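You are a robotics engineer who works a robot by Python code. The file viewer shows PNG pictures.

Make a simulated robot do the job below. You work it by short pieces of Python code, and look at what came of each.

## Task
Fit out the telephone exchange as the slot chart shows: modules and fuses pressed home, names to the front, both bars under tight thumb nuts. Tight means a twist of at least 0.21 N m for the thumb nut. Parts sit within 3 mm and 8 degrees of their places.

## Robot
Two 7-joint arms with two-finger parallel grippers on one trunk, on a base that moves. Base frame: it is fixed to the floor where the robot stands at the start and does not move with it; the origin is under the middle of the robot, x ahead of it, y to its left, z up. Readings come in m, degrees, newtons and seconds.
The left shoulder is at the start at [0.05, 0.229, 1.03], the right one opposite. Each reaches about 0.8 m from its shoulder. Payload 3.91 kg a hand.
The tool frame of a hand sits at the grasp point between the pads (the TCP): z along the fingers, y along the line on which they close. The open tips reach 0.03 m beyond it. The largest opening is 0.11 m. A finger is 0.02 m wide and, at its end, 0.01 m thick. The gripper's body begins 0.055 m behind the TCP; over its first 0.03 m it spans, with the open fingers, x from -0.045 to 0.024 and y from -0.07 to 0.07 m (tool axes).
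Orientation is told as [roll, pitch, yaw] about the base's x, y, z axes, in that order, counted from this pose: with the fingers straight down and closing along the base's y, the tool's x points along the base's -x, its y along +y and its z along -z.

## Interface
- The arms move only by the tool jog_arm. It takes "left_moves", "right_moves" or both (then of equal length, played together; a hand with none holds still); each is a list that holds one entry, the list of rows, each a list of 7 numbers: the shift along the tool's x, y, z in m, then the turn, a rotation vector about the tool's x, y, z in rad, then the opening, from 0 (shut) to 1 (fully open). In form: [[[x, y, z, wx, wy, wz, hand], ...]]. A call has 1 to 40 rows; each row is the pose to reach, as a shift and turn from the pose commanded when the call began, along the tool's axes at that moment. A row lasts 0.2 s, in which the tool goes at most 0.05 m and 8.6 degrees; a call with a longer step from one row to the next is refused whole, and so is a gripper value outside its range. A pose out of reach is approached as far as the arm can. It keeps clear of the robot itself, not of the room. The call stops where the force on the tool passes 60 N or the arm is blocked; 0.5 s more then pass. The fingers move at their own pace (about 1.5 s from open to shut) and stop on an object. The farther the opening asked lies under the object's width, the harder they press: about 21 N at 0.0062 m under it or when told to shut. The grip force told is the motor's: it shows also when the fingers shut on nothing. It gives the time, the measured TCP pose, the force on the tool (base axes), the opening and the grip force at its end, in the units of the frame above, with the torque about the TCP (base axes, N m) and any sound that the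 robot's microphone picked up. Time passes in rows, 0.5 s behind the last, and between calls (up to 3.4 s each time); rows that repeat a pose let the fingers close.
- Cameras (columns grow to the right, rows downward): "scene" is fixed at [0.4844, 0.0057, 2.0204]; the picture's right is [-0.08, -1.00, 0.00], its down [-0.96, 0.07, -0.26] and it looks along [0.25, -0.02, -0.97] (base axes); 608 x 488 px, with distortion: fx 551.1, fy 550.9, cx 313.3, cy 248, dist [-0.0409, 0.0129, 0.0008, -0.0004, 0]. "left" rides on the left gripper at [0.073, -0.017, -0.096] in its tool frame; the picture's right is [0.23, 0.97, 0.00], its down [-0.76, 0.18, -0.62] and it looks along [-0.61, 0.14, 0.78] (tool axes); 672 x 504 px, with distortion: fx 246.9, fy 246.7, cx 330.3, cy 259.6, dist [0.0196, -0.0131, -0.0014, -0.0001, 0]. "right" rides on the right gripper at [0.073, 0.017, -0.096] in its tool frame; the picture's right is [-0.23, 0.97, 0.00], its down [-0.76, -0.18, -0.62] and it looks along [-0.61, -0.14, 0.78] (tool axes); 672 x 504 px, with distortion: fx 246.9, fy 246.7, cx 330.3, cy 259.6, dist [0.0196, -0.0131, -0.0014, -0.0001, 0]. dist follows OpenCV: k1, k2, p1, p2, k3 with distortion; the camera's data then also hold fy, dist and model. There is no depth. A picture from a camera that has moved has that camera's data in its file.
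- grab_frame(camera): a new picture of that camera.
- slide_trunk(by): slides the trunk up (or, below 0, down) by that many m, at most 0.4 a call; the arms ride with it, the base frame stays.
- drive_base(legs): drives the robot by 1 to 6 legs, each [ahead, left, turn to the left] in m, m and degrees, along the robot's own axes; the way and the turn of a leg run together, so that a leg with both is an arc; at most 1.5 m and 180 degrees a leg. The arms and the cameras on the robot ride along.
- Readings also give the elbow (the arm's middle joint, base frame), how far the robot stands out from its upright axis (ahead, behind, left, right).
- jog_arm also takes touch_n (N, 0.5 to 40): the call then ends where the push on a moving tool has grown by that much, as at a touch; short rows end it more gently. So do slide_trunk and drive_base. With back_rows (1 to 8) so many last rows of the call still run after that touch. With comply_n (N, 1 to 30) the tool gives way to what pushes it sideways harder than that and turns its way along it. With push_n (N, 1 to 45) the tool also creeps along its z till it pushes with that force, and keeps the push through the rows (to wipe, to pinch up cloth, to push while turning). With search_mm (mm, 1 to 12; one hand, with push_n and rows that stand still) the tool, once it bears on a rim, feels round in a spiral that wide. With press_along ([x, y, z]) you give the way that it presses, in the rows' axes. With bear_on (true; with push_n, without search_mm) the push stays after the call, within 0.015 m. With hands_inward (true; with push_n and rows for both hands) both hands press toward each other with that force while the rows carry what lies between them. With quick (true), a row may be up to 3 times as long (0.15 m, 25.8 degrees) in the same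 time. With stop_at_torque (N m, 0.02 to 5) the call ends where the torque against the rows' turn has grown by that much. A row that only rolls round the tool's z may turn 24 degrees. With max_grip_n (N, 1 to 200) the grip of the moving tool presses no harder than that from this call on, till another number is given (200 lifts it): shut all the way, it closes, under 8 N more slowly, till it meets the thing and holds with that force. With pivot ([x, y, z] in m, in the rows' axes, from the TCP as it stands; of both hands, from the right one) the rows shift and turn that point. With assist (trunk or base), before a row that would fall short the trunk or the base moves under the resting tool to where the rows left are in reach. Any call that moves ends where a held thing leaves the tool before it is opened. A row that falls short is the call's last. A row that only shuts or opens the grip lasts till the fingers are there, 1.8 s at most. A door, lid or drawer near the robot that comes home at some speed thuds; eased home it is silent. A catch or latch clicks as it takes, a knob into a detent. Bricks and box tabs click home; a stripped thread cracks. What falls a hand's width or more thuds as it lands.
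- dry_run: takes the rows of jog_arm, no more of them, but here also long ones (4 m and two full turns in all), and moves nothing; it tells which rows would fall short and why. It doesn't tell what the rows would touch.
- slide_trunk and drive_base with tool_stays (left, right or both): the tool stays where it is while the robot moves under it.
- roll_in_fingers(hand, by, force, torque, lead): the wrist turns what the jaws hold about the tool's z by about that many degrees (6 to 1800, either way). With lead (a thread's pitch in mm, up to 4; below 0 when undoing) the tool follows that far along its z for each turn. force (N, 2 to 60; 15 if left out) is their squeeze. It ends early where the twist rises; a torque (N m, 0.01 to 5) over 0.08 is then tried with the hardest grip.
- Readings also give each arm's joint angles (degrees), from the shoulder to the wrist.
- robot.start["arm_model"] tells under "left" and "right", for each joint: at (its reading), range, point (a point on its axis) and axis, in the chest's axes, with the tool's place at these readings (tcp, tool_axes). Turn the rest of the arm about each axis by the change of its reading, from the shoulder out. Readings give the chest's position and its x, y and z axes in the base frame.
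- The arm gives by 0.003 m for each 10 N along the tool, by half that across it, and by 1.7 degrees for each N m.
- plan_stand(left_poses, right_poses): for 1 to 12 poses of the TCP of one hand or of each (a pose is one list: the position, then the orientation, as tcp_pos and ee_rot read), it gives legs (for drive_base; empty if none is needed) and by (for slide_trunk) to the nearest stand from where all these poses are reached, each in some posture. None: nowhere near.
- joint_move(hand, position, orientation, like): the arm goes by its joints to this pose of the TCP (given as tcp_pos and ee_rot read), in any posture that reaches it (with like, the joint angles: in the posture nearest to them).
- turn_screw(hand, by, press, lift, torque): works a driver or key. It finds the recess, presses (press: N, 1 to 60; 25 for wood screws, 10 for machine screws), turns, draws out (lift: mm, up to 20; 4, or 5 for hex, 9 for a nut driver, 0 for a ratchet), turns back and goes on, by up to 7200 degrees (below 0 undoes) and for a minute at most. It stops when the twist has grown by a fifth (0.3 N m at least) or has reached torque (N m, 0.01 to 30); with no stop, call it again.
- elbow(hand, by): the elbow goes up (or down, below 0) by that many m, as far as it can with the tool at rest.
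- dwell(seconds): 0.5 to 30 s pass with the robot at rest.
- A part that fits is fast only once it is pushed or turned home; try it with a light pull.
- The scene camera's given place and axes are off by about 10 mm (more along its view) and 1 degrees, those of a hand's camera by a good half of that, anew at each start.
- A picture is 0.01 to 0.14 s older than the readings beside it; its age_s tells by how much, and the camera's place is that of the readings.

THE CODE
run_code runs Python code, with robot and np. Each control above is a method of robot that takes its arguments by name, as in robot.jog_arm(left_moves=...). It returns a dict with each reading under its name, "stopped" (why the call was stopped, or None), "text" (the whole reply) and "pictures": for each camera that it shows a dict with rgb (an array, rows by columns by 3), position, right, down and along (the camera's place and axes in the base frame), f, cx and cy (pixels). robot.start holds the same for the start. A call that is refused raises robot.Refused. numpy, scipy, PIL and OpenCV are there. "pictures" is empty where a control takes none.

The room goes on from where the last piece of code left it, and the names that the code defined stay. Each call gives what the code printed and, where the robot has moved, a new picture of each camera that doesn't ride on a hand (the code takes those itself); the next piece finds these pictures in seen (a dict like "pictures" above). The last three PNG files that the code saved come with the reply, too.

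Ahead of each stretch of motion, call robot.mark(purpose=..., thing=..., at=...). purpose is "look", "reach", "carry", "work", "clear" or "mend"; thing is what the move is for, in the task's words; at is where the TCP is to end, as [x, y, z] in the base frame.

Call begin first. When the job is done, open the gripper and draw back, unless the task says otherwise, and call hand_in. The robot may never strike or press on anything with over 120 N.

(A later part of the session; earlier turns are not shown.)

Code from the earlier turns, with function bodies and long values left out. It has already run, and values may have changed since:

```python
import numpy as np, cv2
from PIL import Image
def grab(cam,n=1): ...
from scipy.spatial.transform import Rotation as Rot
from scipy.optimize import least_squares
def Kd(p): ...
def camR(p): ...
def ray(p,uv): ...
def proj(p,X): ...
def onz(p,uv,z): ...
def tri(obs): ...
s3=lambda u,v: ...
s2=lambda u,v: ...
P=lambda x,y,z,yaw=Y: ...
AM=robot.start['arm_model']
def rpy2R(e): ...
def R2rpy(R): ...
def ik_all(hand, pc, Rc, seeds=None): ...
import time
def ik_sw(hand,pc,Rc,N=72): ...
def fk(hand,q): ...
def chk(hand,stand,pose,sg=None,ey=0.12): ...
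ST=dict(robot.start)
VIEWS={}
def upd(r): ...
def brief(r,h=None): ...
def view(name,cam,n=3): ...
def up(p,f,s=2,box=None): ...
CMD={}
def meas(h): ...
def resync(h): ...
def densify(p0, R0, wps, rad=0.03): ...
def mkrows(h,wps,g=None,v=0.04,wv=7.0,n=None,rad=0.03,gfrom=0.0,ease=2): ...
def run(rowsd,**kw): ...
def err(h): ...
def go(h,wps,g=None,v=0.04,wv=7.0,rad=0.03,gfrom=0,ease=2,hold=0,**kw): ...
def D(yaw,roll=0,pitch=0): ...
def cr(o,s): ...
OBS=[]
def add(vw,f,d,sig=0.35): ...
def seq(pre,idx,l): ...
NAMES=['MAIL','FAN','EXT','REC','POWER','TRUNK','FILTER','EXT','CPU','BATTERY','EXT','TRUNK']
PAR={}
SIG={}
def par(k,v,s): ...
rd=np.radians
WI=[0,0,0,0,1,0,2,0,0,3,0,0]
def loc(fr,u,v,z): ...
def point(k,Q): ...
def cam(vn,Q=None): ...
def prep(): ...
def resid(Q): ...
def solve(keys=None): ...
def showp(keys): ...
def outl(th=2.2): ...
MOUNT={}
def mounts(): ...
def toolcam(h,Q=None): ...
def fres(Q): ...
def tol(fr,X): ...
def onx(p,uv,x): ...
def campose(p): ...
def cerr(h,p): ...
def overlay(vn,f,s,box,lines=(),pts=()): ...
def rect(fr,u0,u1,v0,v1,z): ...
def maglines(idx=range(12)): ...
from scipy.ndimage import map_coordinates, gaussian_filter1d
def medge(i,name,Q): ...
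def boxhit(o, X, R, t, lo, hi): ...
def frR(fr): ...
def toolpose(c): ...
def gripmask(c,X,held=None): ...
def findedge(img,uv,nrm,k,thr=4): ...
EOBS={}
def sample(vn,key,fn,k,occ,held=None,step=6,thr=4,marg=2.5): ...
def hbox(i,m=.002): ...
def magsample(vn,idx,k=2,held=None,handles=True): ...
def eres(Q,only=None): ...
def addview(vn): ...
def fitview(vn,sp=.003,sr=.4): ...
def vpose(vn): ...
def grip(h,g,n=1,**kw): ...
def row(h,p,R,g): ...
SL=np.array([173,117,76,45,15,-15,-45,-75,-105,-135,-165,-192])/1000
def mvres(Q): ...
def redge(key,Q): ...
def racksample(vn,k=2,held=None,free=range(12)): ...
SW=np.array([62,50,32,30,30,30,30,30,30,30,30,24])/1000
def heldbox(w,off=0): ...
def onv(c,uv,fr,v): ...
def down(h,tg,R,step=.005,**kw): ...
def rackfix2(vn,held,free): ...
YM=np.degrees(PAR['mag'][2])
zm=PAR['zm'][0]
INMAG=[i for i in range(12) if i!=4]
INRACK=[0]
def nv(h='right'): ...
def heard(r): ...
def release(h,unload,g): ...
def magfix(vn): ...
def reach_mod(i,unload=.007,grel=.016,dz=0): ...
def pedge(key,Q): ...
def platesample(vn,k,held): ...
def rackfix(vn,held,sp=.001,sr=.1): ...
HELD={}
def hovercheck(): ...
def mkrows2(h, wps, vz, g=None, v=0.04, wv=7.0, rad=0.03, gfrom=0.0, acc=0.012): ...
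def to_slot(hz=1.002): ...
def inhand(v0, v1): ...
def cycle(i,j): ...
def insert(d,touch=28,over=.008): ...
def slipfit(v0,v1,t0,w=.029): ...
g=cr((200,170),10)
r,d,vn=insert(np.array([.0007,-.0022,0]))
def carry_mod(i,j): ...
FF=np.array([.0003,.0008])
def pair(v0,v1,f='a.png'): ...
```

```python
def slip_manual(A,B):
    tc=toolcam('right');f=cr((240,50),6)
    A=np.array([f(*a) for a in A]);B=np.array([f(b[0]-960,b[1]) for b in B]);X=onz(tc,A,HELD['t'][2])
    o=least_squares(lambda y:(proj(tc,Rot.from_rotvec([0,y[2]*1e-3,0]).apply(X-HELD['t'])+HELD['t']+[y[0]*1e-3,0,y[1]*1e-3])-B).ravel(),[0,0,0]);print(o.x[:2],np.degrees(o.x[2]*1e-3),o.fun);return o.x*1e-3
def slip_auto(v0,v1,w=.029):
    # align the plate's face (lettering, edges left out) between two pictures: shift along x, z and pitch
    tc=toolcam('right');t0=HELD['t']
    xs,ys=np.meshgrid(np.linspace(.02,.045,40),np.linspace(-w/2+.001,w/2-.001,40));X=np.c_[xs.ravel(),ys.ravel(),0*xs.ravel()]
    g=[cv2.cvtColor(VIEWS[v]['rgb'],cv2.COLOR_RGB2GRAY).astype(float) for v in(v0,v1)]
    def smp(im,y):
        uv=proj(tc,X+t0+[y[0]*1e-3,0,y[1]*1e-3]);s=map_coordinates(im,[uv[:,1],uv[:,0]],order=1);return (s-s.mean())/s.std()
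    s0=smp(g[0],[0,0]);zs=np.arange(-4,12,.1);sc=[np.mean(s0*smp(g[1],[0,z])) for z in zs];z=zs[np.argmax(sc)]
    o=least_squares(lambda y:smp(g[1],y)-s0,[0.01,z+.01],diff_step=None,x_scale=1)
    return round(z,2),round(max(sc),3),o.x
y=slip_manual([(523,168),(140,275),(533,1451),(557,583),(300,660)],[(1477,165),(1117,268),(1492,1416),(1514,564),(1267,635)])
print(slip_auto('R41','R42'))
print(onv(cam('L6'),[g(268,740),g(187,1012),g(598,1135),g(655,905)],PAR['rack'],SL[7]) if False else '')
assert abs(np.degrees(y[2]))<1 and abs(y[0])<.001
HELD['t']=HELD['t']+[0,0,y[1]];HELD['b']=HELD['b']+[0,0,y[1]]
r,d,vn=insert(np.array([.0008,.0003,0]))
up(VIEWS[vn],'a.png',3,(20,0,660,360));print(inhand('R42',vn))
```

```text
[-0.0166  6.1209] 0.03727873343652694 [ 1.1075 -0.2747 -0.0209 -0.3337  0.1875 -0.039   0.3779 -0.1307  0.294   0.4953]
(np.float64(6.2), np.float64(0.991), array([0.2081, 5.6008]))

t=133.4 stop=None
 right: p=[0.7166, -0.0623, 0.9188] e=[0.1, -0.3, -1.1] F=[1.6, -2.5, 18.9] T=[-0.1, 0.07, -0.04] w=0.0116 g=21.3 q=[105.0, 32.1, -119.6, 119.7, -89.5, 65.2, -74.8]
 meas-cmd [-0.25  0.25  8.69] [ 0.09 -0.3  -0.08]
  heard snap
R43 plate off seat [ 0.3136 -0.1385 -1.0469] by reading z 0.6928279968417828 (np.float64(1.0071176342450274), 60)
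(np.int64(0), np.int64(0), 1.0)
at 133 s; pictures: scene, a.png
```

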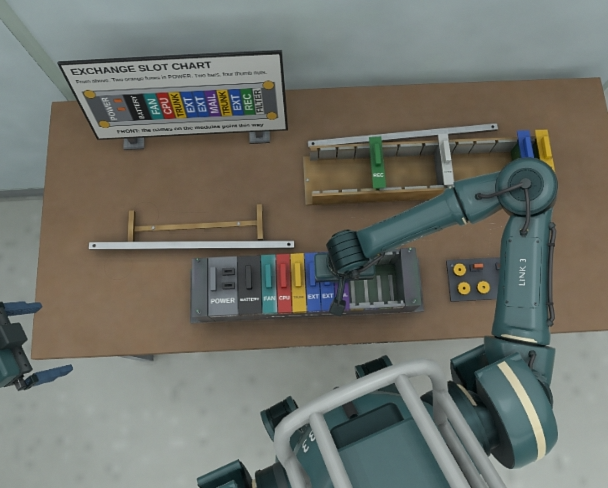

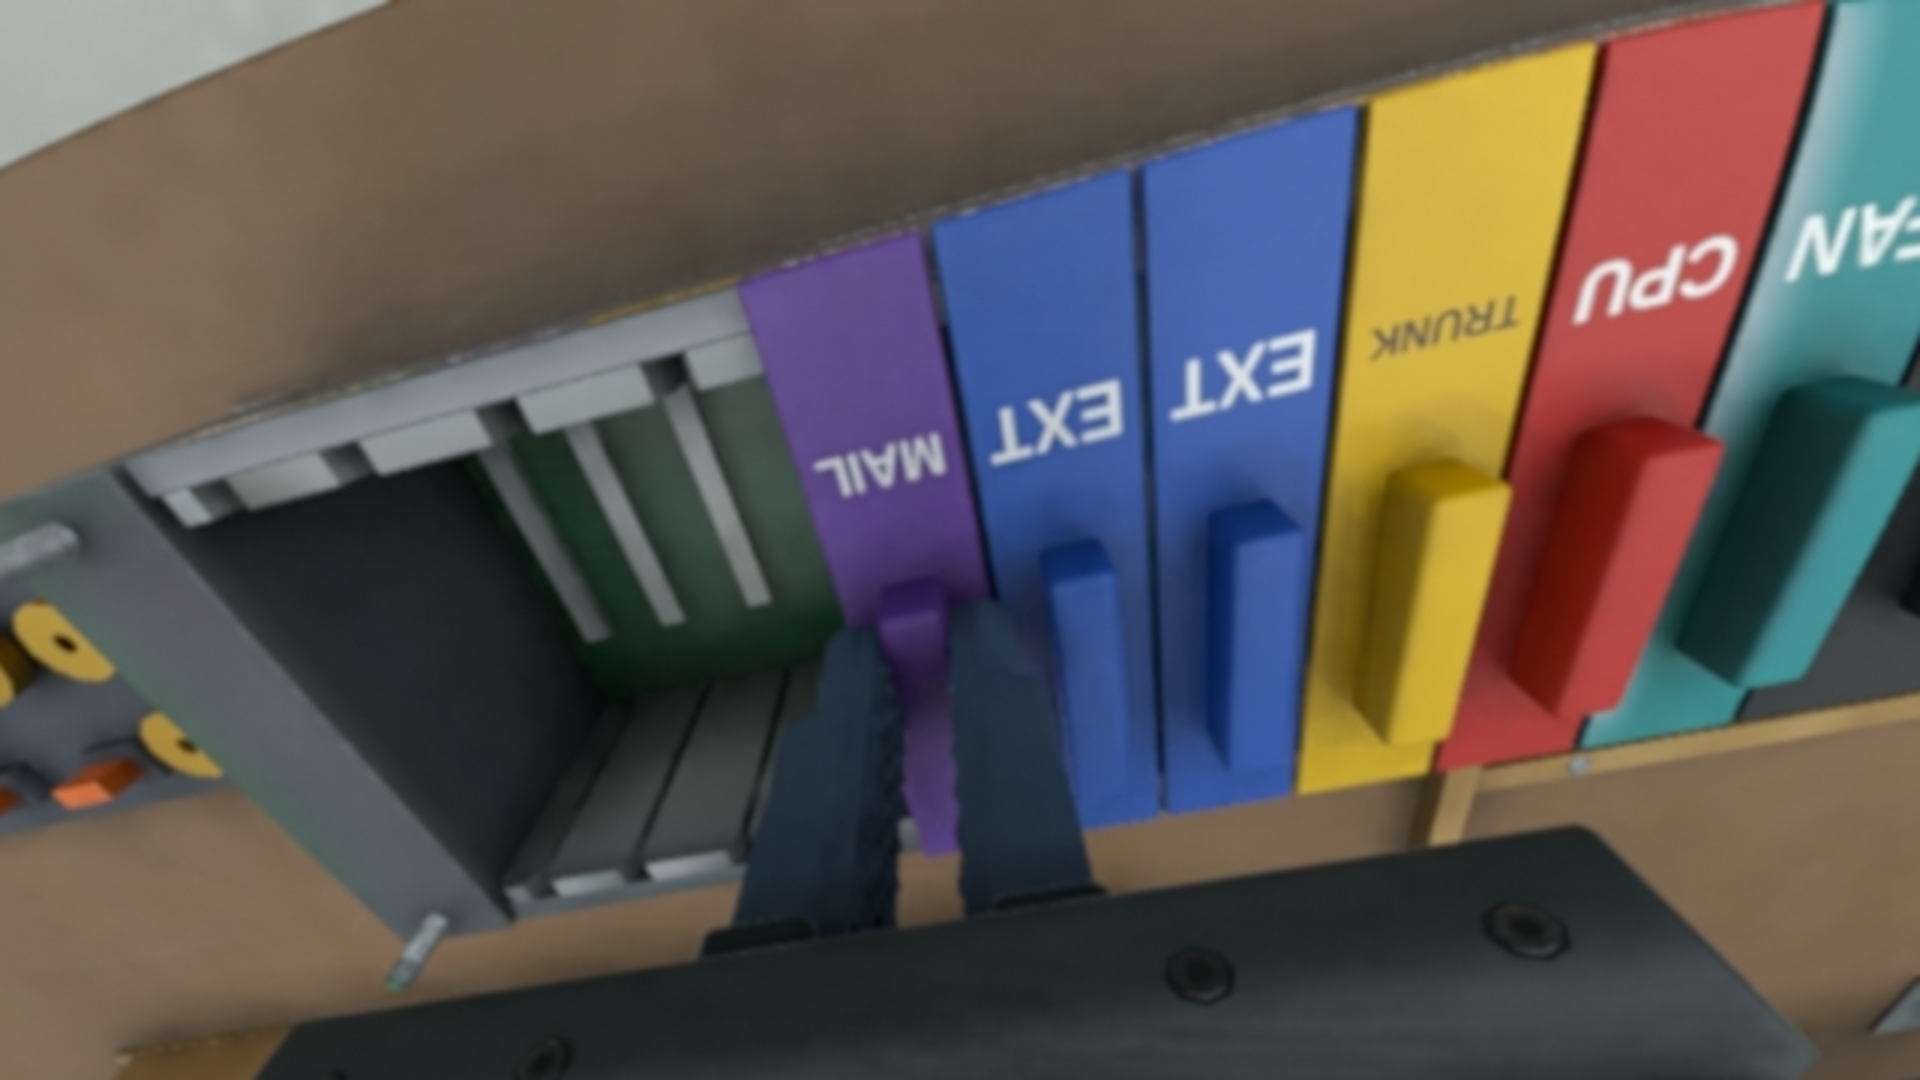

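```python
INRACK.append(7)
def reach_mod(i,unload=.007,grel=.016,dz=-.001):
    h='right';p,R=CMD[h];q=p+[0,0,unload]
    tg=loc(PAR['mag'],.002,PAR['mv'][i],zm+.033+dz)
    robot.mark(purpose='clear',thing='module just pressed home',at=[float(q[0]),float(q[1]),.96])
    release(h,unload,grel/.11)
    robot.mark(purpose='reach',thing=NAMES[i]+' module',at=tg.tolist())
    rows=mkrows(h,[(np.r_[q[:2],.975],R),(np.r_[tg[:2],.975],D(YM)),(tg,D(YM))],g=.021/.11,gfrom=1.2,v=.04,rad=[.035,.04],ease=4)
    tx=robot.dry_run(right_moves=[rows])['text'];assert tx.startswith('every row'),tx
    r=run({h:rows});brief(r,h);heard(r)
    vn=nv();l,e,o=magfix(vn);l=l-[0,PAR['mv'][i],zm]
    print(vn,'at handle',l*1000,e,'fit',o[2:],'true-cmd',(vpose(vn)[0]-CMD[h][0])*1000)
    return r,l,vn
def carry_mod(i,j):
    h='right';r=run({h:[[0,0,0,0,0,0,0.]]});print('grip',r['right_width'],r['right_grasp_force'],r['right_force'])
    assert .009<r['right_width']<.013
    vn=nv();l,e,o=magfix(vn);t,R=vpose(vn)
    Xb=loc(PAR['mag'],PAR['mu'][i],PAR['mv'][i],zm-.083);b=R.T@(Xb-t);Xt=R.T@(loc(PAR['mag'],PAR['mu'][i],PAR['mv'][i],zm)-t)
    print(vn,'held: top',Xt*1000,'bottom',b*1000,e,o[2:]);b[1]=0;Xt[1]=0;HELD.update(b=b,t=Xt,i=i,j=j,vg=vn)
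    robot.mark(purpose='carry',thing=NAMES[i]+' module',at=loc(PAR['rack'],.002,SL[j],.912).tolist())
    r=down(h,CMD[h][0]+[0,0,.055],CMD[h][1],touch_n=10);assert not r['stopped'],'drag'
    v1=nv();s=slip_auto(vn,v1,SW[j]-.001);print('slip after lift',s)
    return to_slot(1.004+max(0,s[0])*.001)
def cycle(i,j):
    print('=====',NAMES[i],'-> slot',j+1)
    r,l,vn=reach_mod(i)
    assert not r['stopped'] and abs(l[0]-.001)<.004 and abs(l[1])<.002 and .029<l[2]<.036,'grasp pose'
    finish(i,j)
def finish(i,j):
    d,vn=carry_mod(i,j);s=slip_auto(HELD['vg'],vn,SW[j]-.001);print('slip at slot',s)
    pair(HELD['vg'],vn,'b.png') if s[0]>1 else None
    assert abs(d[0])<.003 and abs(d[1])<.003 and d[2]-s[0]*.001>0 and s[1]>.93 and abs(s[2][0])<.6 and s[0]<9,'hover'
    if s[0]>.6: HELD['t']=HELD['t']+[0,0,s[0]*.001]
    r,d,vn=insert(d)
    up(VIEWS[vn],'a.png',3,(20,0,660,360))
    assert 'snap' in str(r.get('heard')) and -.002<d[2]<.0012,'seat'
    INRACK.append(j)
cycle(11,8)
```

```text
===== TRUNK -> slot 9
Traceback (most recent call last):
  File "code49", line 39, in <module>
    cycle(11,8)
    ~~~~~^^^^^^
  File "code49", line 27, in cycle
    r,l,vn=reach_mod(i)
           ~~~~~~~~~^^^
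  File "code49", line 10, in reach_mod
    tx=robot.dry_run(right_moves=[rows])['text'];assert tx.startswith('every row'),tx
                                                        ~~~~~~~~~~~~~^^^^^^^^^^^^^
AssertionError: right hand would fall short: row 17, 18, 19, 20, 21 (row 17: joint 7 at its end (1 is at the shoulder); short by 0.018 m and 0.0 degrees; another posture of the arm reaches the last pose; with assist the robot looks for a place from which the rows are in reach)
at 134 s; pictures: scene
```

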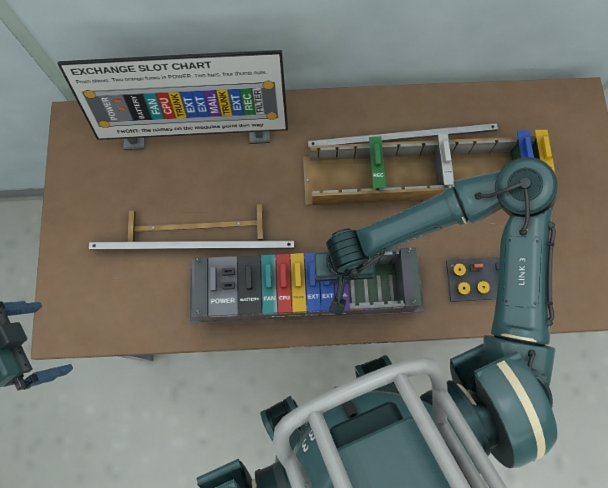

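```python
def stand(): 
    c=ST['chest position'];return (c[0],c[1],np.degrees(np.arctan2(ST['chest axes'][0][1],ST['chest axes'][0][0])),c[2])
def sweep(hand,st,pose,N=72):
    bx,by,hh,z=st;Rb=Rot.from_euler('z',hh,degrees=True).as_matrix()
    q,m,el=ik_sw(hand,Rb.T@(np.array(pose[:3])-[bx,by,z]),Rb.T@rpy2R(pose[3:]),N)
    sg=np.sign(AM[hand]['at'][5])
    for k in range(len(q)):
        if m[k]>0 and np.sign(q[k,5])==sg: print(np.round(q[k]),int(m[k]),np.round(Rb@el[k]+[bx,by,z],2))
print(stand(),ST['right_elbow'],ST['right_joint angles'])
for nme,ps in(('TR',P(.973,-.548,.905,-1)),('now',P(.717,-.063,.919,-1)),('s12up',P(.714,-.18,1.048,-1)),('s12',P(.714,-.18,.91,-1))):
    print(nme);sweep('right',stand(),ps,36)
```

```text
(0.3381, -0.0823, np.float64(19.924368750162767), 1.1731) [0.7656, -0.3317, 1.2329] [104.7, 32.3, -119.6, 119.4, -89.2, 65.1, -75.4]
TR
[102.  35. 138.  44.  39.  64. 139.] 9 [ 0.76 -0.37  1.21]
[105.  38. 145.  44.  28.  62. 143.] 1 [ 0.75 -0.39  1.22]
[  49.   60.  -22.   44. -125.   95.  171.] 0 [ 0.68 -0.48  1.08]
[  47.   56.  -11.   44. -135.   98.  169.] 2 [ 0.68 -0.47  1.07]
[  46.   52.   -2.   44. -145.  101.  166.] 5 [ 0.69 -0.46  1.06]
[  46.   49.    8.   44. -155.  102.  163.] 9 [ 0.69 -0.45  1.05]
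[ 57.  33.  47.  44. 155. 102. 144.] 9 [ 0.73 -0.38  1.05]
[ 61.  31.  55.  44. 145. 101. 141.] 14 [ 0.74 -0.36  1.06]
[ 64.  29.  62.  44. 135.  98. 138.] 16 [ 0.75 -0.35  1.07]
[ 68.  27.  70.  44. 125.  95. 135.] 19 [ 0.75 -0.34  1.08]
[ 72.  26.  77.  44. 116.  92. 133.] 23 [ 0.76 -0.34  1.09]
[ 76.  26.  85.  44. 107.  88. 132.] 26 [ 0.76 -0.33  1.11]
[ 80.  26.  93.  44.  98.  85. 131.] 30 [ 0.77 -0.33  1.13]
[ 84.  26. 100.  44.  88.  81. 131.] 34 [ 0.77 -0.33  1.14]
[ 88.  27. 108.  44.  79.  77. 131.] 37 [ 0.77 -0.34  1.16]
[ 92.  28. 115.  44.  69.  74. 132.] 31 [ 0.77 -0.34  1.17]
[ 96.  30. 123.  44.  60.  70. 134.] 24 [ 0.77 -0.35  1.19]
[ 99.  32. 130.  44.  50.  67. 136.] 16 [ 0.76 -0.36  1.2 ]
now
[ 126.   15. -144.  120.  -71.   39.  -81.] 2 [ 0.73 -0.26  1.34]
[ 120.   22. -137.  120.  -78.   48.  -77.] 10 [ 0.74 -0.29  1.31]
[ 113.   28. -129.  120.  -84.   57.  -76.] 18 [ 0.76 -0.31  1.27]
[ 105.   32. -120.  120.  -89.   65.  -75.] 24 [ 0.76 -0.33  1.23]
[  96.   36. -109.  120.  -94.   74.  -75.] 24 [ 0.77 -0.35  1.19]
[ 85.  38. -98. 120. -98.  83. -76.] 24 [ 0.76 -0.36  1.15]
[  75.   38.  -86.  120. -103.   91.  -78.] 23 [ 0.76 -0.36  1.11]
[  64.   37.  -74.  120. -108.  100.  -80.] 15 [ 0.74 -0.36  1.06]
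[  54.   33.  -63.  120. -114.  108.  -84.] 6 [ 0.73 -0.35  1.02]
s12up
[ 148.   51. -141.  133.  -65.   69.  -97.] 6 [ 0.66 -0.46  1.34]
[ 137.   57. -128.  133.  -70.   77.  -93.] 10 [ 0.67 -0.47  1.3 ]
[ 121.   61. -110.  133.  -74.   86.  -90.] 10 [ 0.69 -0.48  1.25]
[102.  63. -89. 133. -77.  95. -88.] 10 [ 0.7  -0.48  1.21]
[ 83.  61. -68. 133. -81. 104. -86.] 10 [ 0.71 -0.47  1.16]
[ 68.  56. -50. 133. -84. 113. -85.] 1 [ 0.71 -0.46  1.12]
[ -19.  145.   22.  133.  -52.   53. -108.] 2 [ 0.62 -0.41  1.41]
[ -24.  137.   29.  133.  -59.   60. -102.] 10 [ 0.64 -0.44  1.38]
[-32. 129.  39. 133. -65.  69. -97.] 10 [ 0.66 -0.46  1.34]
[-43. 123.  52. 133. -70.  77. -93.] 10 [ 0.67 -0.47  1.3 ]
[-59. 119.  70. 133. -74.  86. -90.] 7 [ 0.69 -0.48  1.25]
s12
[ 120.   50. -141.  133.  -95.   58.  -83.] 5 [ 0.72 -0.43  1.26]
[ 109.   57. -128.  133.  -98.   67.  -85.] 10 [ 0.72 -0.46  1.22]
[  94.   61. -111.  133. -101.   76.  -86.] 10 [ 0.71 -0.47  1.18]
[  75.   63.  -90.  133. -104.   85.  -88.] 10 [ 0.7  -0.48  1.13]
[  56.   61.  -69.  133. -108.   94.  -91.] 10 [ 0.69 -0.48  1.09]
[  40.   57.  -51.  133. -112.  103.  -94.] 10 [ 0.67 -0.47  1.04]
[  30.   50.  -38.  133. -117.  111.  -98.] 3 [ 0.65 -0.46  1.  ]
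[-48. 145.  22. 133. -88.  39. -83.] 1 [ 0.71 -0.37  1.33]
[-53. 137.  29. 133. -91.  48. -83.] 9 [ 0.72 -0.4   1.3 ]
[-60. 130.  39. 133. -95.  58. -83.] 5 [ 0.72 -0.43  1.26]
at 134 s; pictures: none, as the robot has not moved
```

```python
YO=-180
def medge(i,name,Q):
    w=Q['mw'][WI[i]]/2;v=Q['mv'][i];u=Q['mu'][i];l=Q['Lm'][0]/2;z=Q['zm'][0];h=Q['hd'];hv=v+(h[4] if i==4 else 0)
    E={'F':((u-l,v-w,z),(u-l,v+w,z)),'B':((u+l,v-w,z),(u+l,v+w,z)),'L':((u-l,v+w,z),(u+l,v+w,z)),'R':((u-l,v-w,z),(u+l,v-w,z)),
       'hL':((u+h[0],hv+h[2],z+h[3]),(u+h[1],hv+h[2],z+h[3])),'hR':((u+h[0],hv-h[2],z+h[3]),(u+h[1],hv-h[2],z+h[3])),'hF':((u+h[0],hv-h[2],z+h[3]),(u+h[0],hv+h[2],z+h[3]))}[name]
    return loc(Q['mag'],*E[0]),loc(Q['mag'],*E[1])
def magfix(vn):
    addview(vn)
    for k in(5,3,2):
        magsample(vn,INMAG,k,handles=False);o=fitview(vn,.0015,.12)
    t,R=vpose(vn);return tol(PAR['mag'],t)[0],R2rpy(R),o
h='right';i=11;q,R=CMD[h]
tg=loc(PAR['mag'],.002,PAR['mv'][i],zm+.032)
mid=np.r_[(q[:2]+tg[:2])/2,.985]
rows=mkrows(h,[(np.r_[q[:2],.985],R),(mid,D(YM-90)),(np.r_[tg[:2],.985],D(YM+YO+.01)),(tg,D(YM+YO+.01))],g=.021/.11,gfrom=1.2,v=.04,wv=7.8,rad=[.035,.02,.04],ease=3)
print(len(rows));tx=robot.dry_run(right_moves=[rows])['text'];print(tx)
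A=np.array(rows);print(np.round(np.c_[A[:,:3],np.degrees(A[:,5])],3))
```

```text
30
every row is in reach
[[ -0.      0.     -0.007  -0.   ]
 [ -0.      0.     -0.027  -0.   ]
 [ -0.004  -0.007  -0.058  -0.   ]
 [ -0.011  -0.021  -0.067   6.385]
 [ -0.02   -0.037  -0.068  13.768]
 [ -0.032  -0.058  -0.068  21.656]
 [ -0.043  -0.078  -0.068  29.214]
 [ -0.055  -0.099  -0.068  37.101]
 [ -0.066  -0.12   -0.068  44.988]
 [ -0.077  -0.14   -0.068  52.547]
 [ -0.089  -0.162  -0.068  60.434]
 [ -0.1    -0.182  -0.068  67.992]
 [ -0.112  -0.203  -0.068  75.879]
 [ -0.123  -0.224  -0.068  83.765]
 [ -0.134  -0.244  -0.068  91.302]
 [ -0.146  -0.265  -0.068  99.173]
 [ -0.157  -0.285  -0.068 106.732]
 [ -0.169  -0.306  -0.068 114.62 ]
 [ -0.18   -0.327  -0.068 122.507]
 [ -0.192  -0.348  -0.068 130.066]
 [ -0.203  -0.369  -0.068 137.954]
 [ -0.214  -0.389  -0.068 145.513]
 [ -0.226  -0.41   -0.068 153.4  ]
 [ -0.237  -0.43   -0.068 160.959]
 [ -0.249  -0.451  -0.068 169.019]
 [ -0.255  -0.463  -0.065 176.484]
 [ -0.264  -0.478  -0.047 179.981]
 [ -0.265  -0.481  -0.014 179.981]
 [ -0.265  -0.481   0.006 179.981]
 [ -0.265  -0.481   0.012 179.981]]
at 134 s; pictures: scene
```

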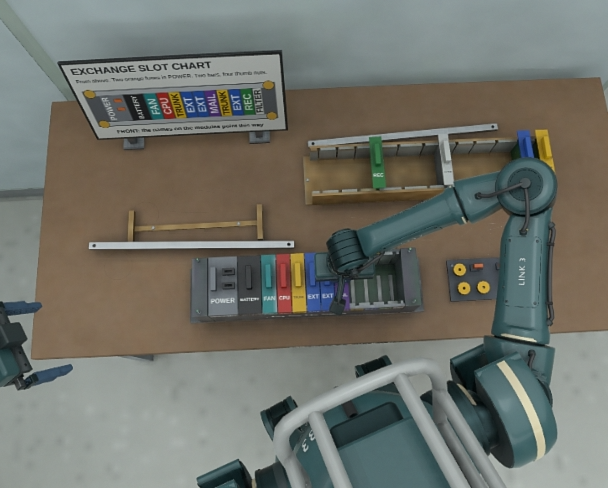

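```python
hov=tg+[0,0,.021]
rows=mkrows(h,[(np.r_[q[:2],.985],R),(mid,D(YM-90)),(np.r_[tg[:2],.985],D(YM+YO+.01)),(hov,D(YM+YO+.01))],g=.021/.11,gfrom=1.2,v=.04,wv=7.8,rad=[.035,.02,.04],ease=3)
robot.mark(purpose='reach',thing='TRUNK module',at=tg.tolist())
r=run({h:rows});brief(r,h);heard(r);print(err(h))
vn=nv();l,e,o=magfix(vn);l=l-[0,PAR['mv'][i],zm];print(vn,l*1000,e,o,(vpose(vn)[0]-CMD[h][0])*1000)
overlay(vn,'a.png',3,(20,0,660,360),maglines([6,10,11]))
```

```text
t=140.5 stop=None
 right: p=[0.9726, -0.5481, 0.9234] e=[-0.2, -0.1, 179.1] F=[-0.8, -0.2, -0.2] T=[0.02, -0.01, -0.03] w=0.0216 g=0.1 q=[99.0, 67.4, -122.1, 44.7, -70.0, 76.1, -5.4]
(array([-0.75,  0.18, -2.35]), array([0.2, 0.1, 0.1]))
R44 [-1.1529  2.7421 49.5217] [ -0.1609   0.1191 179.2054] (array([-0.7163, -0.5459, -0.3916]), array([ 0.0071, -0.0842,  0.086 ]), np.float64(0.8736974171439933), 34) [-3.1041  2.7972 -3.4783]
at 141 s; pictures: scene, a.png
```

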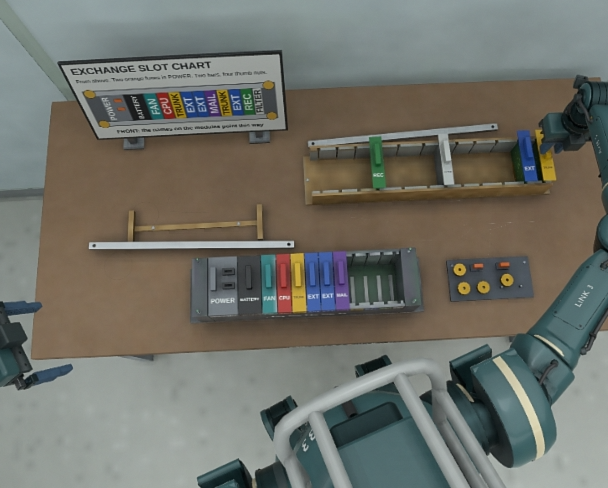

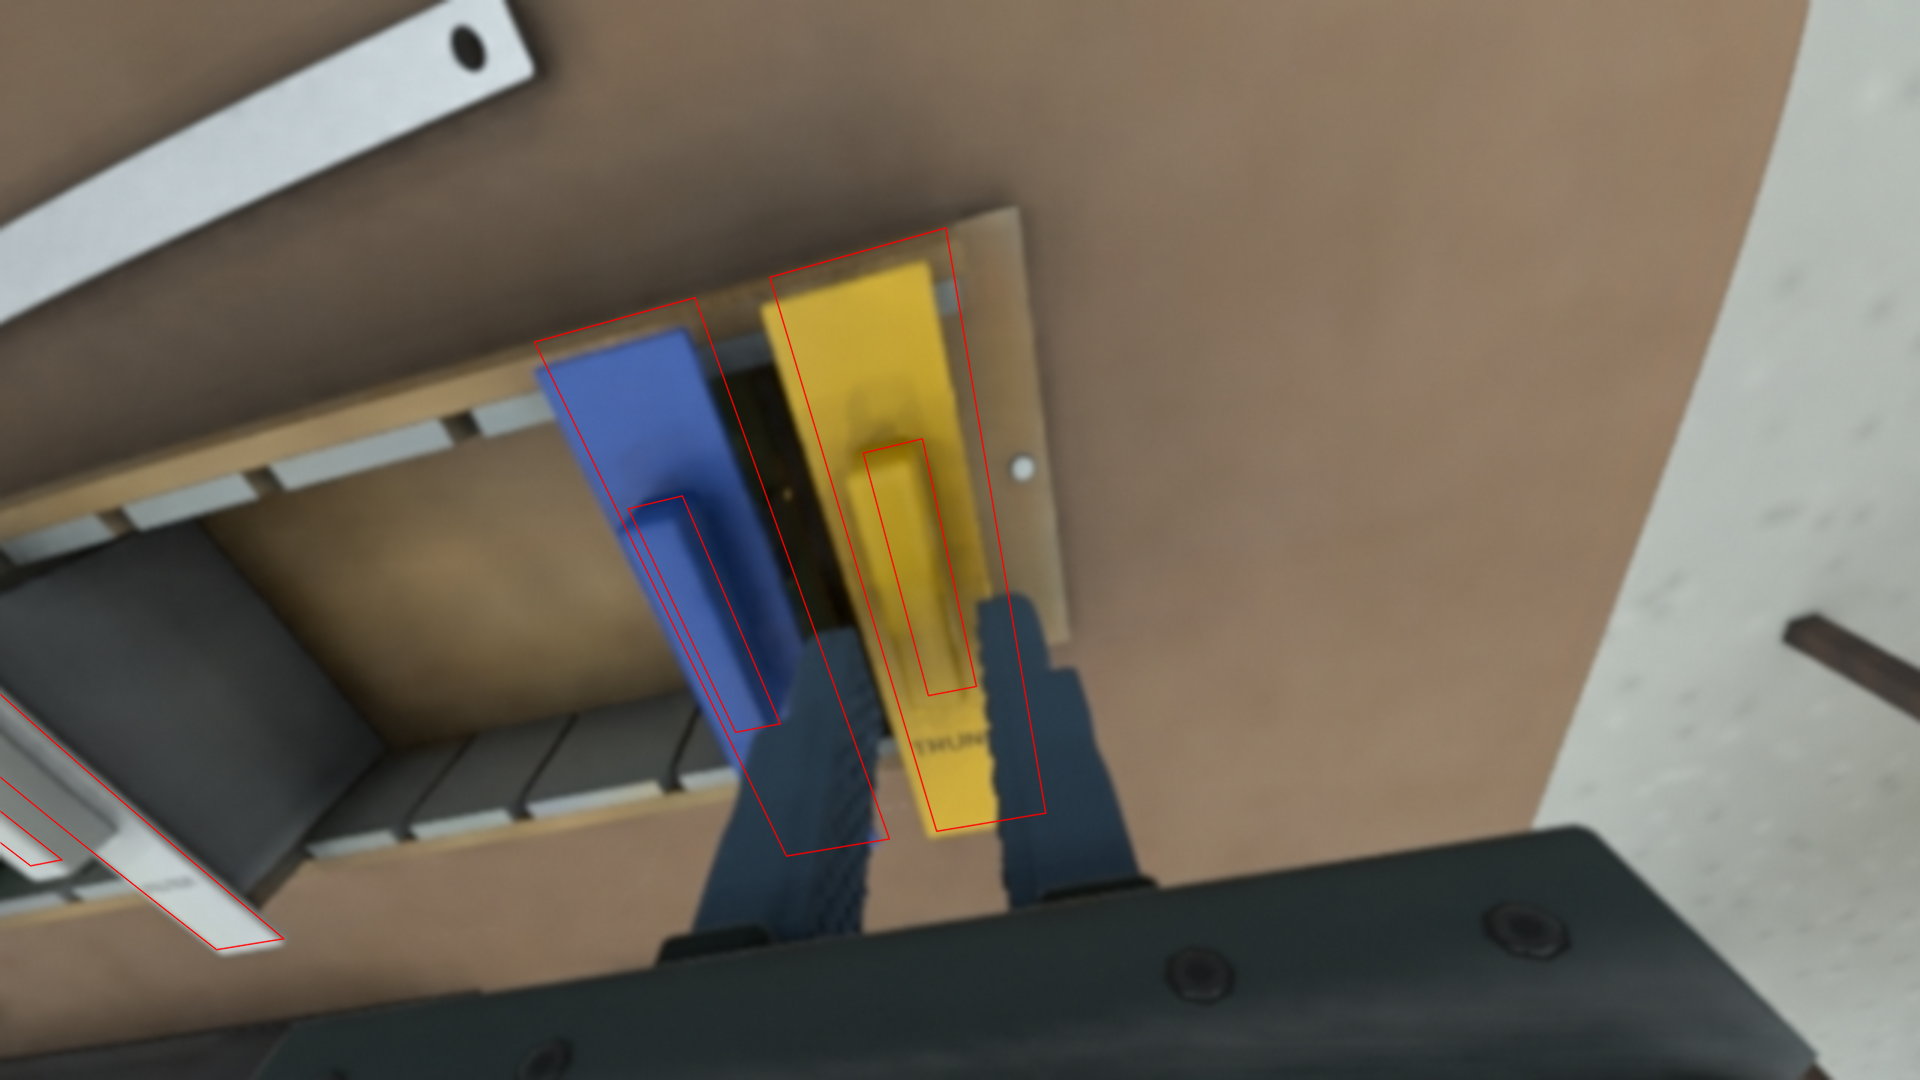

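```python
f3=cr((20,0),3)
add('R44',f3,{'m11BR':(929,261),'m11BL':(762,308),'m11FL':(929,839),'m10BR':(686,328),'m10BL':(535,371),'m6FR':(285,943),'m6FL':(223,955)},.7)
ob=[o for o in OBS if o[0]=='R44']
def F(x):
    Q=dict(PAR);Q['v_R44']=x*1e-3
    return np.r_[((proj(cam('R44',Q),[point(o[1],Q) for o in ob])-np.array([o[2] for o in ob]))/.7).ravel(),x*1e-3/np.array([.01]*3+[rd(.3)]*3)]
o=least_squares(F,np.zeros(6));PAR['v_R44']=o.x*1e-3;print(o.x,o.fun)
for k in(3,2): magsample('R44',INMAG,k,handles=False);print(fitview('R44',.01,.3))
t,R=vpose('R44');print('image',t,R2rpy(R),tol(PAR['mag'],t)-[0,PAR['mv'][11],zm],'reading',meas(h)[0],'cam',campose(VIEWS['R44'])[0],'cmd',CMD[h][0])
d=np.array([[*(campose(p)[0]-p['tcp'])] for n,p in VIEWS.items() if p['cam']=='right']);print(d[:-1].mean(0),d[:-1].std(0),d[-1])
d=np.array([[*(vpose(n)[0]-p['tcp'])] for n,p in VIEWS.items() if p['cam']=='right' and 'v_'+n in PAR]);print(d[:-1].mean(0),d[:-1].std(0),d[-1])
overlay('R44','a.png',3,(20,0,660,360),maglines([6,10,11]))
```

```text
[ 3.0769 -3.8505  1.3269 -0.5173 -1.4553  0.6338] [ 0.5223  0.3017 -0.7175  0.2037 -0.6331 -0.1464  1.0469 -0.1324 -0.87   -0.5121  1.3355  0.4586 -0.6522 -0.1169  0.3077 -0.385   0.1327 -0.0988 -0.2779
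  0.1211]
(array([ 2.2998, -4.2424,  1.025 ]), array([ 0.1662, -0.5013, -0.0827]), np.float64(0.7698368146017411), 44)
(array([ 2.2914, -4.2511,  1.0771]), array([ 0.1587, -0.5175, -0.0819]), np.float64(0.7715162723755656), 44)
image [ 0.9733 -0.5492  0.9237] [ -0.3195   0.5499 179.0366] [[ 0.0019 -0.0009  0.051 ]] reading [ 0.9726 -0.5481  0.9234] cam [ 0.971  -0.5449  0.9227] cmd [ 0.9733 -0.5483  0.9258]
[ 0.0002 -0.0009 -0.0006] [0.0008 0.0009 0.0008] [-0.0016  0.0032 -0.0007]
[ 0.0001 -0.0006 -0.0005] [0.0006 0.0006 0.0008] [ 0.0007 -0.0011  0.0003]
at 141 s; pictures: a.png
```

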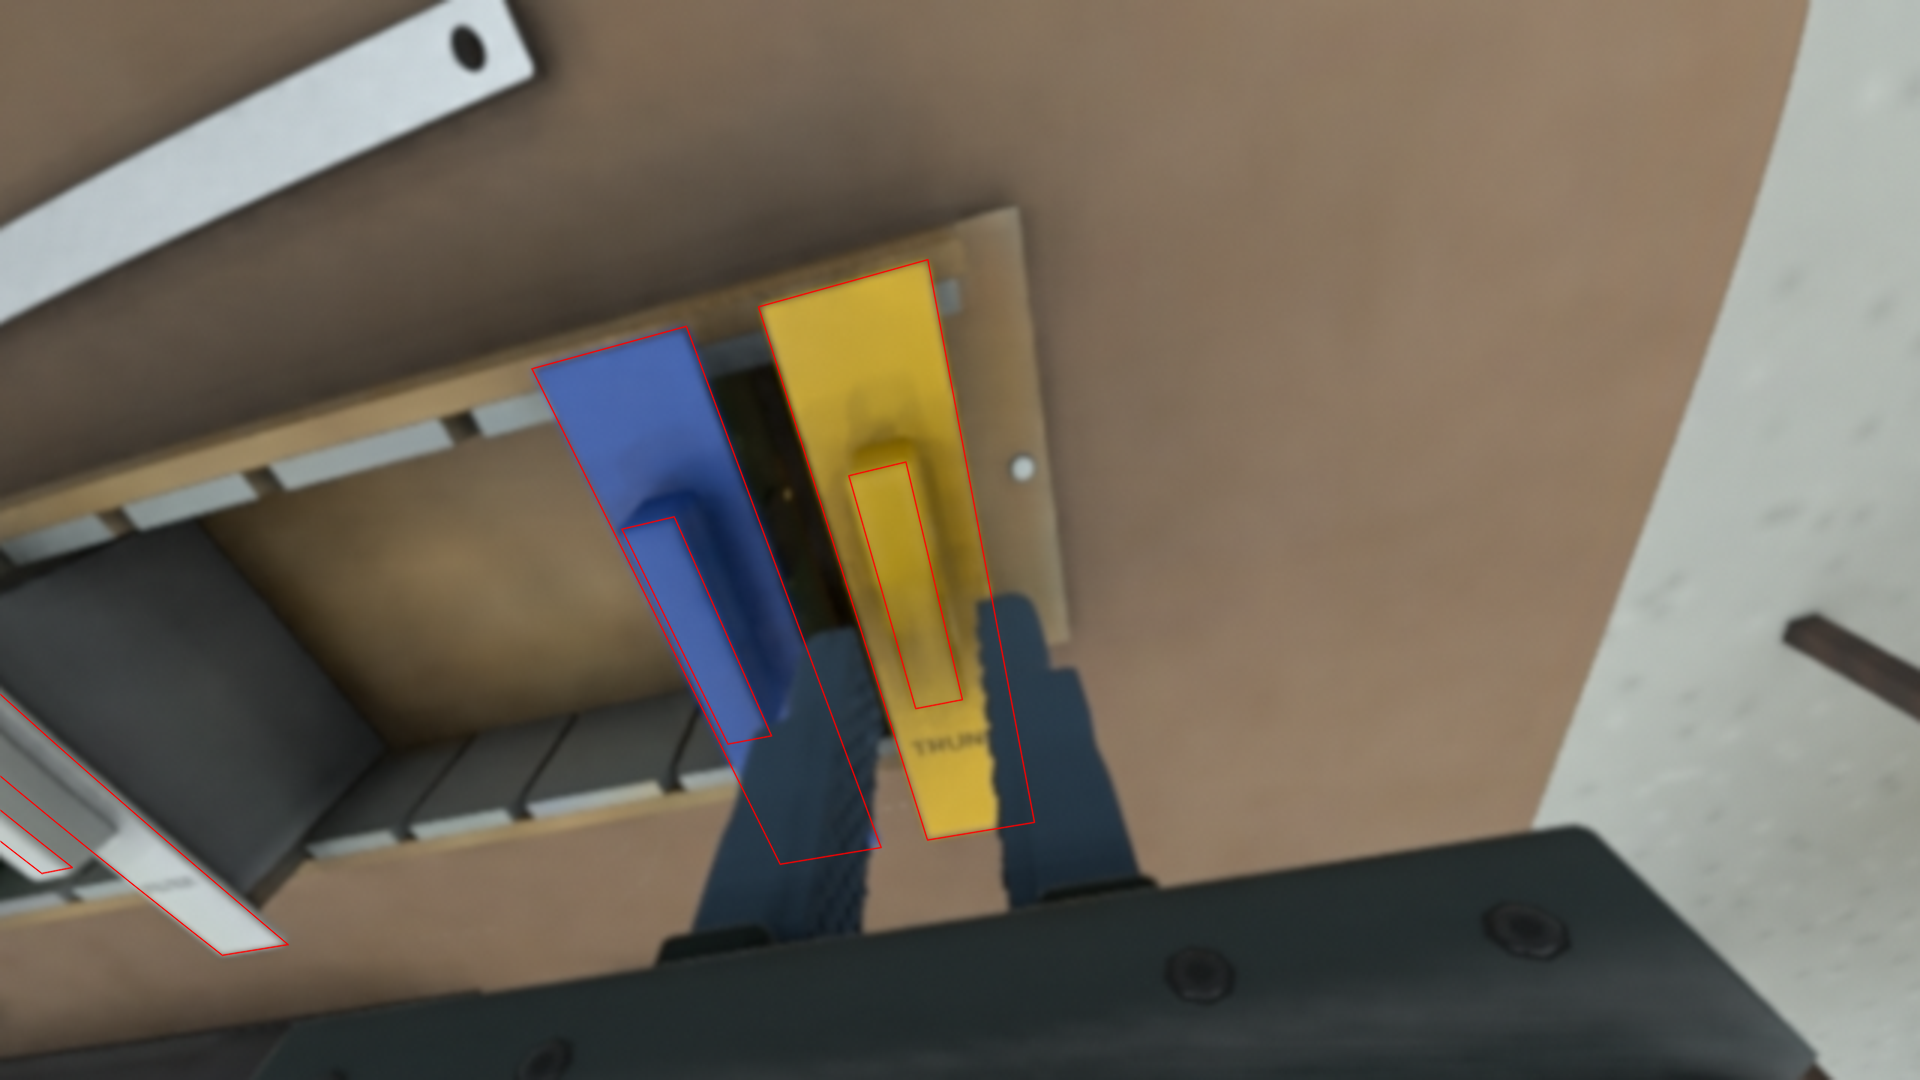

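```python
def rebase(p):
    if p['cam']=='scene' or p.get('rb'): return
    t,Rm=MOUNT[p['cam']];R=rpy2R(p['ee']);Rc=R@Rm
    p.update(position=p['tcp']+R@t,right=Rc[:,0],down=Rc[:,1],along=Rc[:,2],rb=True)
old={n:vpose(n) for n,p in VIEWS.items() if 'v_'+n in PAR}
for n,p in VIEWS.items(): rebase(p)
for n,(t,R) in old.items():
    p=VIEWS[n];PAR['v_'+n]=np.r_[t-p['tcp'],Rot.from_matrix(R@rpy2R(p['ee']).T).as_rotvec()];SIG['v_'+n]=(np.zeros(6),np.array([.0005]*3+[rd(.09)]*3))
_view=view
def view(name,cam,n=3):
    p=_view(name,cam,n);rebase(p);return p
keep={'S0','L0','L1','L2','R0','R1','R2','R3','R6','R7','R12','R14','R18','R20','R22','R26','R34','R42','R44'}
for k in list(EOBS):
    if k[0] not in keep or (k[1][0] in('pF','pR')): del EOBS[k]
OBS[:]=[o for o in OBS if o[0]!='R44']
def bakeys(): 
    used={o[0] for o in OBS}|{k[0] for k in EOBS}
    return [k for k in PAR if not k.startswith('v_') or k[2:] in used]
t0=time.time();solve(bakeys());print(time.time()-t0)
showp(['scene','left','right','fing','rack','zr','rl','stud','mag','zm','Lm','mv0','mu','v_R44','v_R7','v_R6'])
t,R=vpose('R44');print('image',t,R2rpy(R),tol(PAR['mag'],t)-[0,PAR['mv'][11],PAR['zm'][0]])
```

```text
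rms 0.6041331020269681 it 2
23.53897714614868
scene [-0.0033  0.0012  0.0088  0.0025 -0.0028 -0.0059] +- [1.41 1.99 1.88 1.66 1.16 0.63]
left [ 0.0021 -0.0006 -0.0002  0.0006 -0.0006 -0.0004] +- [0.3  1.14 1.45 1.55 1.17 1.28]
right [-0.0016  0.0033  0.0031 -0.0034  0.0051 -0.0002] +- [0.15 1.14 1.43 0.68 0.61 0.66]
fing [0.0096 0.0009 0.0294] +- [0.15 0.16 1.84]
rack [ 0.7162  0.0121 -0.0178] +- [0.27 0.19 0.61]
zr [0.8779] +- [1.81]
rl [0.0036 0.0497 0.0556 0.063 ] +- [0.02 0.04 0.05 2.  ]
stud [0.054  0.2219 0.9019] +- [0.13 0.18 1.8 ]
mag [ 0.9752 -0.3    -0.0183] +- [0.28 0.   0.87]
zm [0.8747] +- [1.82]
Lm [0.1242] +- [0.12]
mv0 [0.2623] +- [0.21]
mu [ 0.      0.0001 -0.0001 -0.0001  0.     -0.     -0.0001 -0.      0.     -0.      0.      0.    ] +- [0.21 0.19 0.18 0.17 0.16 0.16 0.16 0.16 0.16 0.18 0.19 0.2 ]
v_R44 [ 0.0005 -0.0002  0.0007  0.001  -0.0013  0.0001] +- [0.42 0.31 0.33 1.24 1.51 1.38]
v_R7 [-0.0005 -0.0006  0.0012 -0.002   0.0009 -0.0008] +- [0.27 0.22 0.28 0.77 1.01 0.67]
v_R6 [-0.0001  0.0001 -0.001   0.001  -0.0009  0.0008] +- [0.18 0.18 0.19 0.66 1.19 0.66]
image [ 0.9731 -0.5483  0.9241] [ -0.2602  -0.026  179.1086] [[ 0.0024 -0.0007  0.0493]]
at 141 s; pictures: none, as the robot has not moved
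```

```python
YM=np.degrees(PAR['mag'][2]);YR=np.degrees(PAR['rack'][2]);zm=PAR['zm'][0];zr=PAR['zr'][0]
RM=D(YM+YO);RR=D(YR+YO)
def racksample(vn,k=2,held=None,free=range(12)):
    occ=[(*frR(PAR['rack']),[-.066,SL[i]-SW[i]/2-.002,zr+.002],[.066,SL[i]+SW[i]/2+.002,zr+.008]) for i in range(12) if i not in free]
    occ+=[(*frR(PAR['rack']),[-.014,SL[i]-.008+(.018 if i==0 else 0),zr+.002],[.04,SL[i]+.008+(.018 if i==0 else 0),zr+.023]) for i in range(12) if i not in free]
    near=np.sign(tol(PAR['rack'],cam(vn)['position'])[0,0])
    for sd in(-1,1):
        keys=[('n',sd,i,s) for i in free for s in(-1,1)]+[('b',sd,i) for i in free if i+1 in free]
        if sd==near: keys+=[('e',sd,i) for i in free]
        for key in keys: sample(vn,('r',)+key,lambda Q,key=key:redge(key,Q),k,occ,held,step=8,marg=1.2 if key[0] in 'ne' else 2.5)
def platesample(vn,k,held):
    occ=[(*frR(PAR['rack']),[-.015,SL[i]-.009+(.018 if i==0 else 0),zr+.003],[.041,SL[i]+.009+(.018 if i==0 else 0),zr+.022]) for i in INRACK]
    for j in INRACK:
        if j>=2 and j!=5:
            key=('pR',j,0. if j+1 in INRACK else .0005);sample(vn,key,lambda Q,key=key:pedge(key,Q),k,occ,held,step=14)
        if j>=2:
            for nm in('pF','pB'):
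                key=(nm,j);sample(vn,key,lambda Q,key=key:pedge(key,Q),k,occ,held,step=14)
def slip_auto(v0,v1,w=.029):
    # align the near end of the handle between two pictures
    tc=toolcam('right');t0=HELD['t']+[0,0,-.012]
    xs,ys=np.meshgrid(np.linspace(.028,.046,40),np.linspace(-.008,.008,40));X=np.c_[xs.ravel(),ys.ravel(),0*xs.ravel()]
    g=[VIEWS[v]['rgb'].astype(float).sum(2) for v in(v0,v1)]
    def smp(im,y):
        uv=proj(tc,X+t0+[y[0]*1e-3,0,y[1]*1e-3]);s=map_coordinates(im,[uv[:,1],uv[:,0]],order=1);return (s-s.mean())/s.std()
    s0=smp(g[0],[0,0]);zs=np.arange(-4,12,.1);sc=[np.mean(s0*smp(g[1],[0,z])) for z in zs];z=zs[np.argmax(sc)]
    return round(z,2),round(max(sc),3),np.zeros(2)
def to_slot(hz=1.004):
    h='right';i,j,b=HELD['i'],HELD['j'],HELD['b']
    over=loc(PAR['rack'],FF[0],SL[j]+FF[1],0)-RR@b;over[2]=hz
    robot.mark(purpose='carry',thing=NAMES[i]+' module',at=[float(over[0]),float(over[1]),.912])
    p0=CMD[h][0]
    rows=mkrows2(h,[(np.r_[p0[:2],1.05],RM),(np.r_[over[:2],1.05],RR),(over,RR)],lambda p,u:1,rad=[.06,.032],acc=.01)
    tx=robot.dry_run(right_moves=[rows])['text'];assert tx.startswith('every row'),tx
    r=run({h:rows});brief(r,h);heard(r);assert not r['stopped']
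    INMAG.remove(i)
    return hovercheck()
FF=np.array([.0,.0005])
tg=loc(PAR['mag'],.002,PAR['mv'][11],zm+.032)
r=go(h,[(tg,RM)],v=.008,ease=1)
vn=nv();l,e,o=magfix(vn);l=l-[0,PAR['mv'][11],zm];print(vn,l*1000,e,o[2:])
assert abs(l[1])<.002 and .028<l[2]<.035
d,vn=carry_mod(11,8);s=slip_auto(HELD['vg'],vn);print(s);pair(HELD['vg'],vn,'b.png');up(VIEWS[vn],'a.png',3,(20,0,660,360))
```

```text
t=141.6 stop=None
 right: p=[0.9726, -0.5485, 0.9049] e=[-0.2, 0.0, 179.1] F=[-0.7, 0.2, -0.2] T=[-0.03, 0.01, -0.02] w=0.0216 g=0.1 q=[95.6, 66.8, -121.7, 43.6, -68.4, 73.8, -6.1]
 meas-cmd [-0.08 -0.89 -1.83] [ 0.2  -0.    0.15]
  right joints allow a turn about the tool's z of [180.0, -160.0]
R45 [ 2.0341 -1.5127 31.184 ] [ -0.2552   0.0272 179.103 ] (np.float64(1.2380910543304762), 39)
grip 0.0114 20.9 [-0.8, -1.0, -0.1]
R46 held: top [-2.1309 -0.49   29.8112] bottom [ -2.1016  -0.1437 112.8104] [ -0.2391  -0.0202 179.1026] (np.float64(0.6107699358801545), 38)
t=145.2 stop=None
 right: p=[0.9713, -0.547, 0.9614] e=[-0.2, 0.0, 179.1] F=[0.1, 0.0, -1.0] T=[0.02, -0.03, 0.01] w=0.0114 g=20.9 q=[104.6, 68.9, -120.7, 46.7, -74.1, 81.4, -3.9]
 meas-cmd [-1.38  0.61 -0.33] [ 0.2  -0.    0.15]
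slip after lift (np.float64(0.0), np.float64(0.992), array([0., 0.]))
t=149.4 stop=None
 right: p=[0.7153, -0.0909, 1.0034] e=[0.0, 0.1, 179.0] F=[0.6, -0.9, -1.1] T=[-0.01, 0.01, -0.03] w=0.0114 g=20.6 q=[116.8, 40.2, -114.7, 124.9, -76.7, 73.4, 99.3]
R48 card bottom off [-0.0824  1.5271 12.9006] by reading [-0.9351  2.0441 12.6402] [ -0.0406   0.0369 178.8284] (np.float64(1.442093126781246), 46) true-cmd [-0.1384  0.9445 -0.3419]
(np.float64(-0.2), np.float64(0.973), array([0., 0.]))
at 149 s; pictures: scene, b.png, a.png
```

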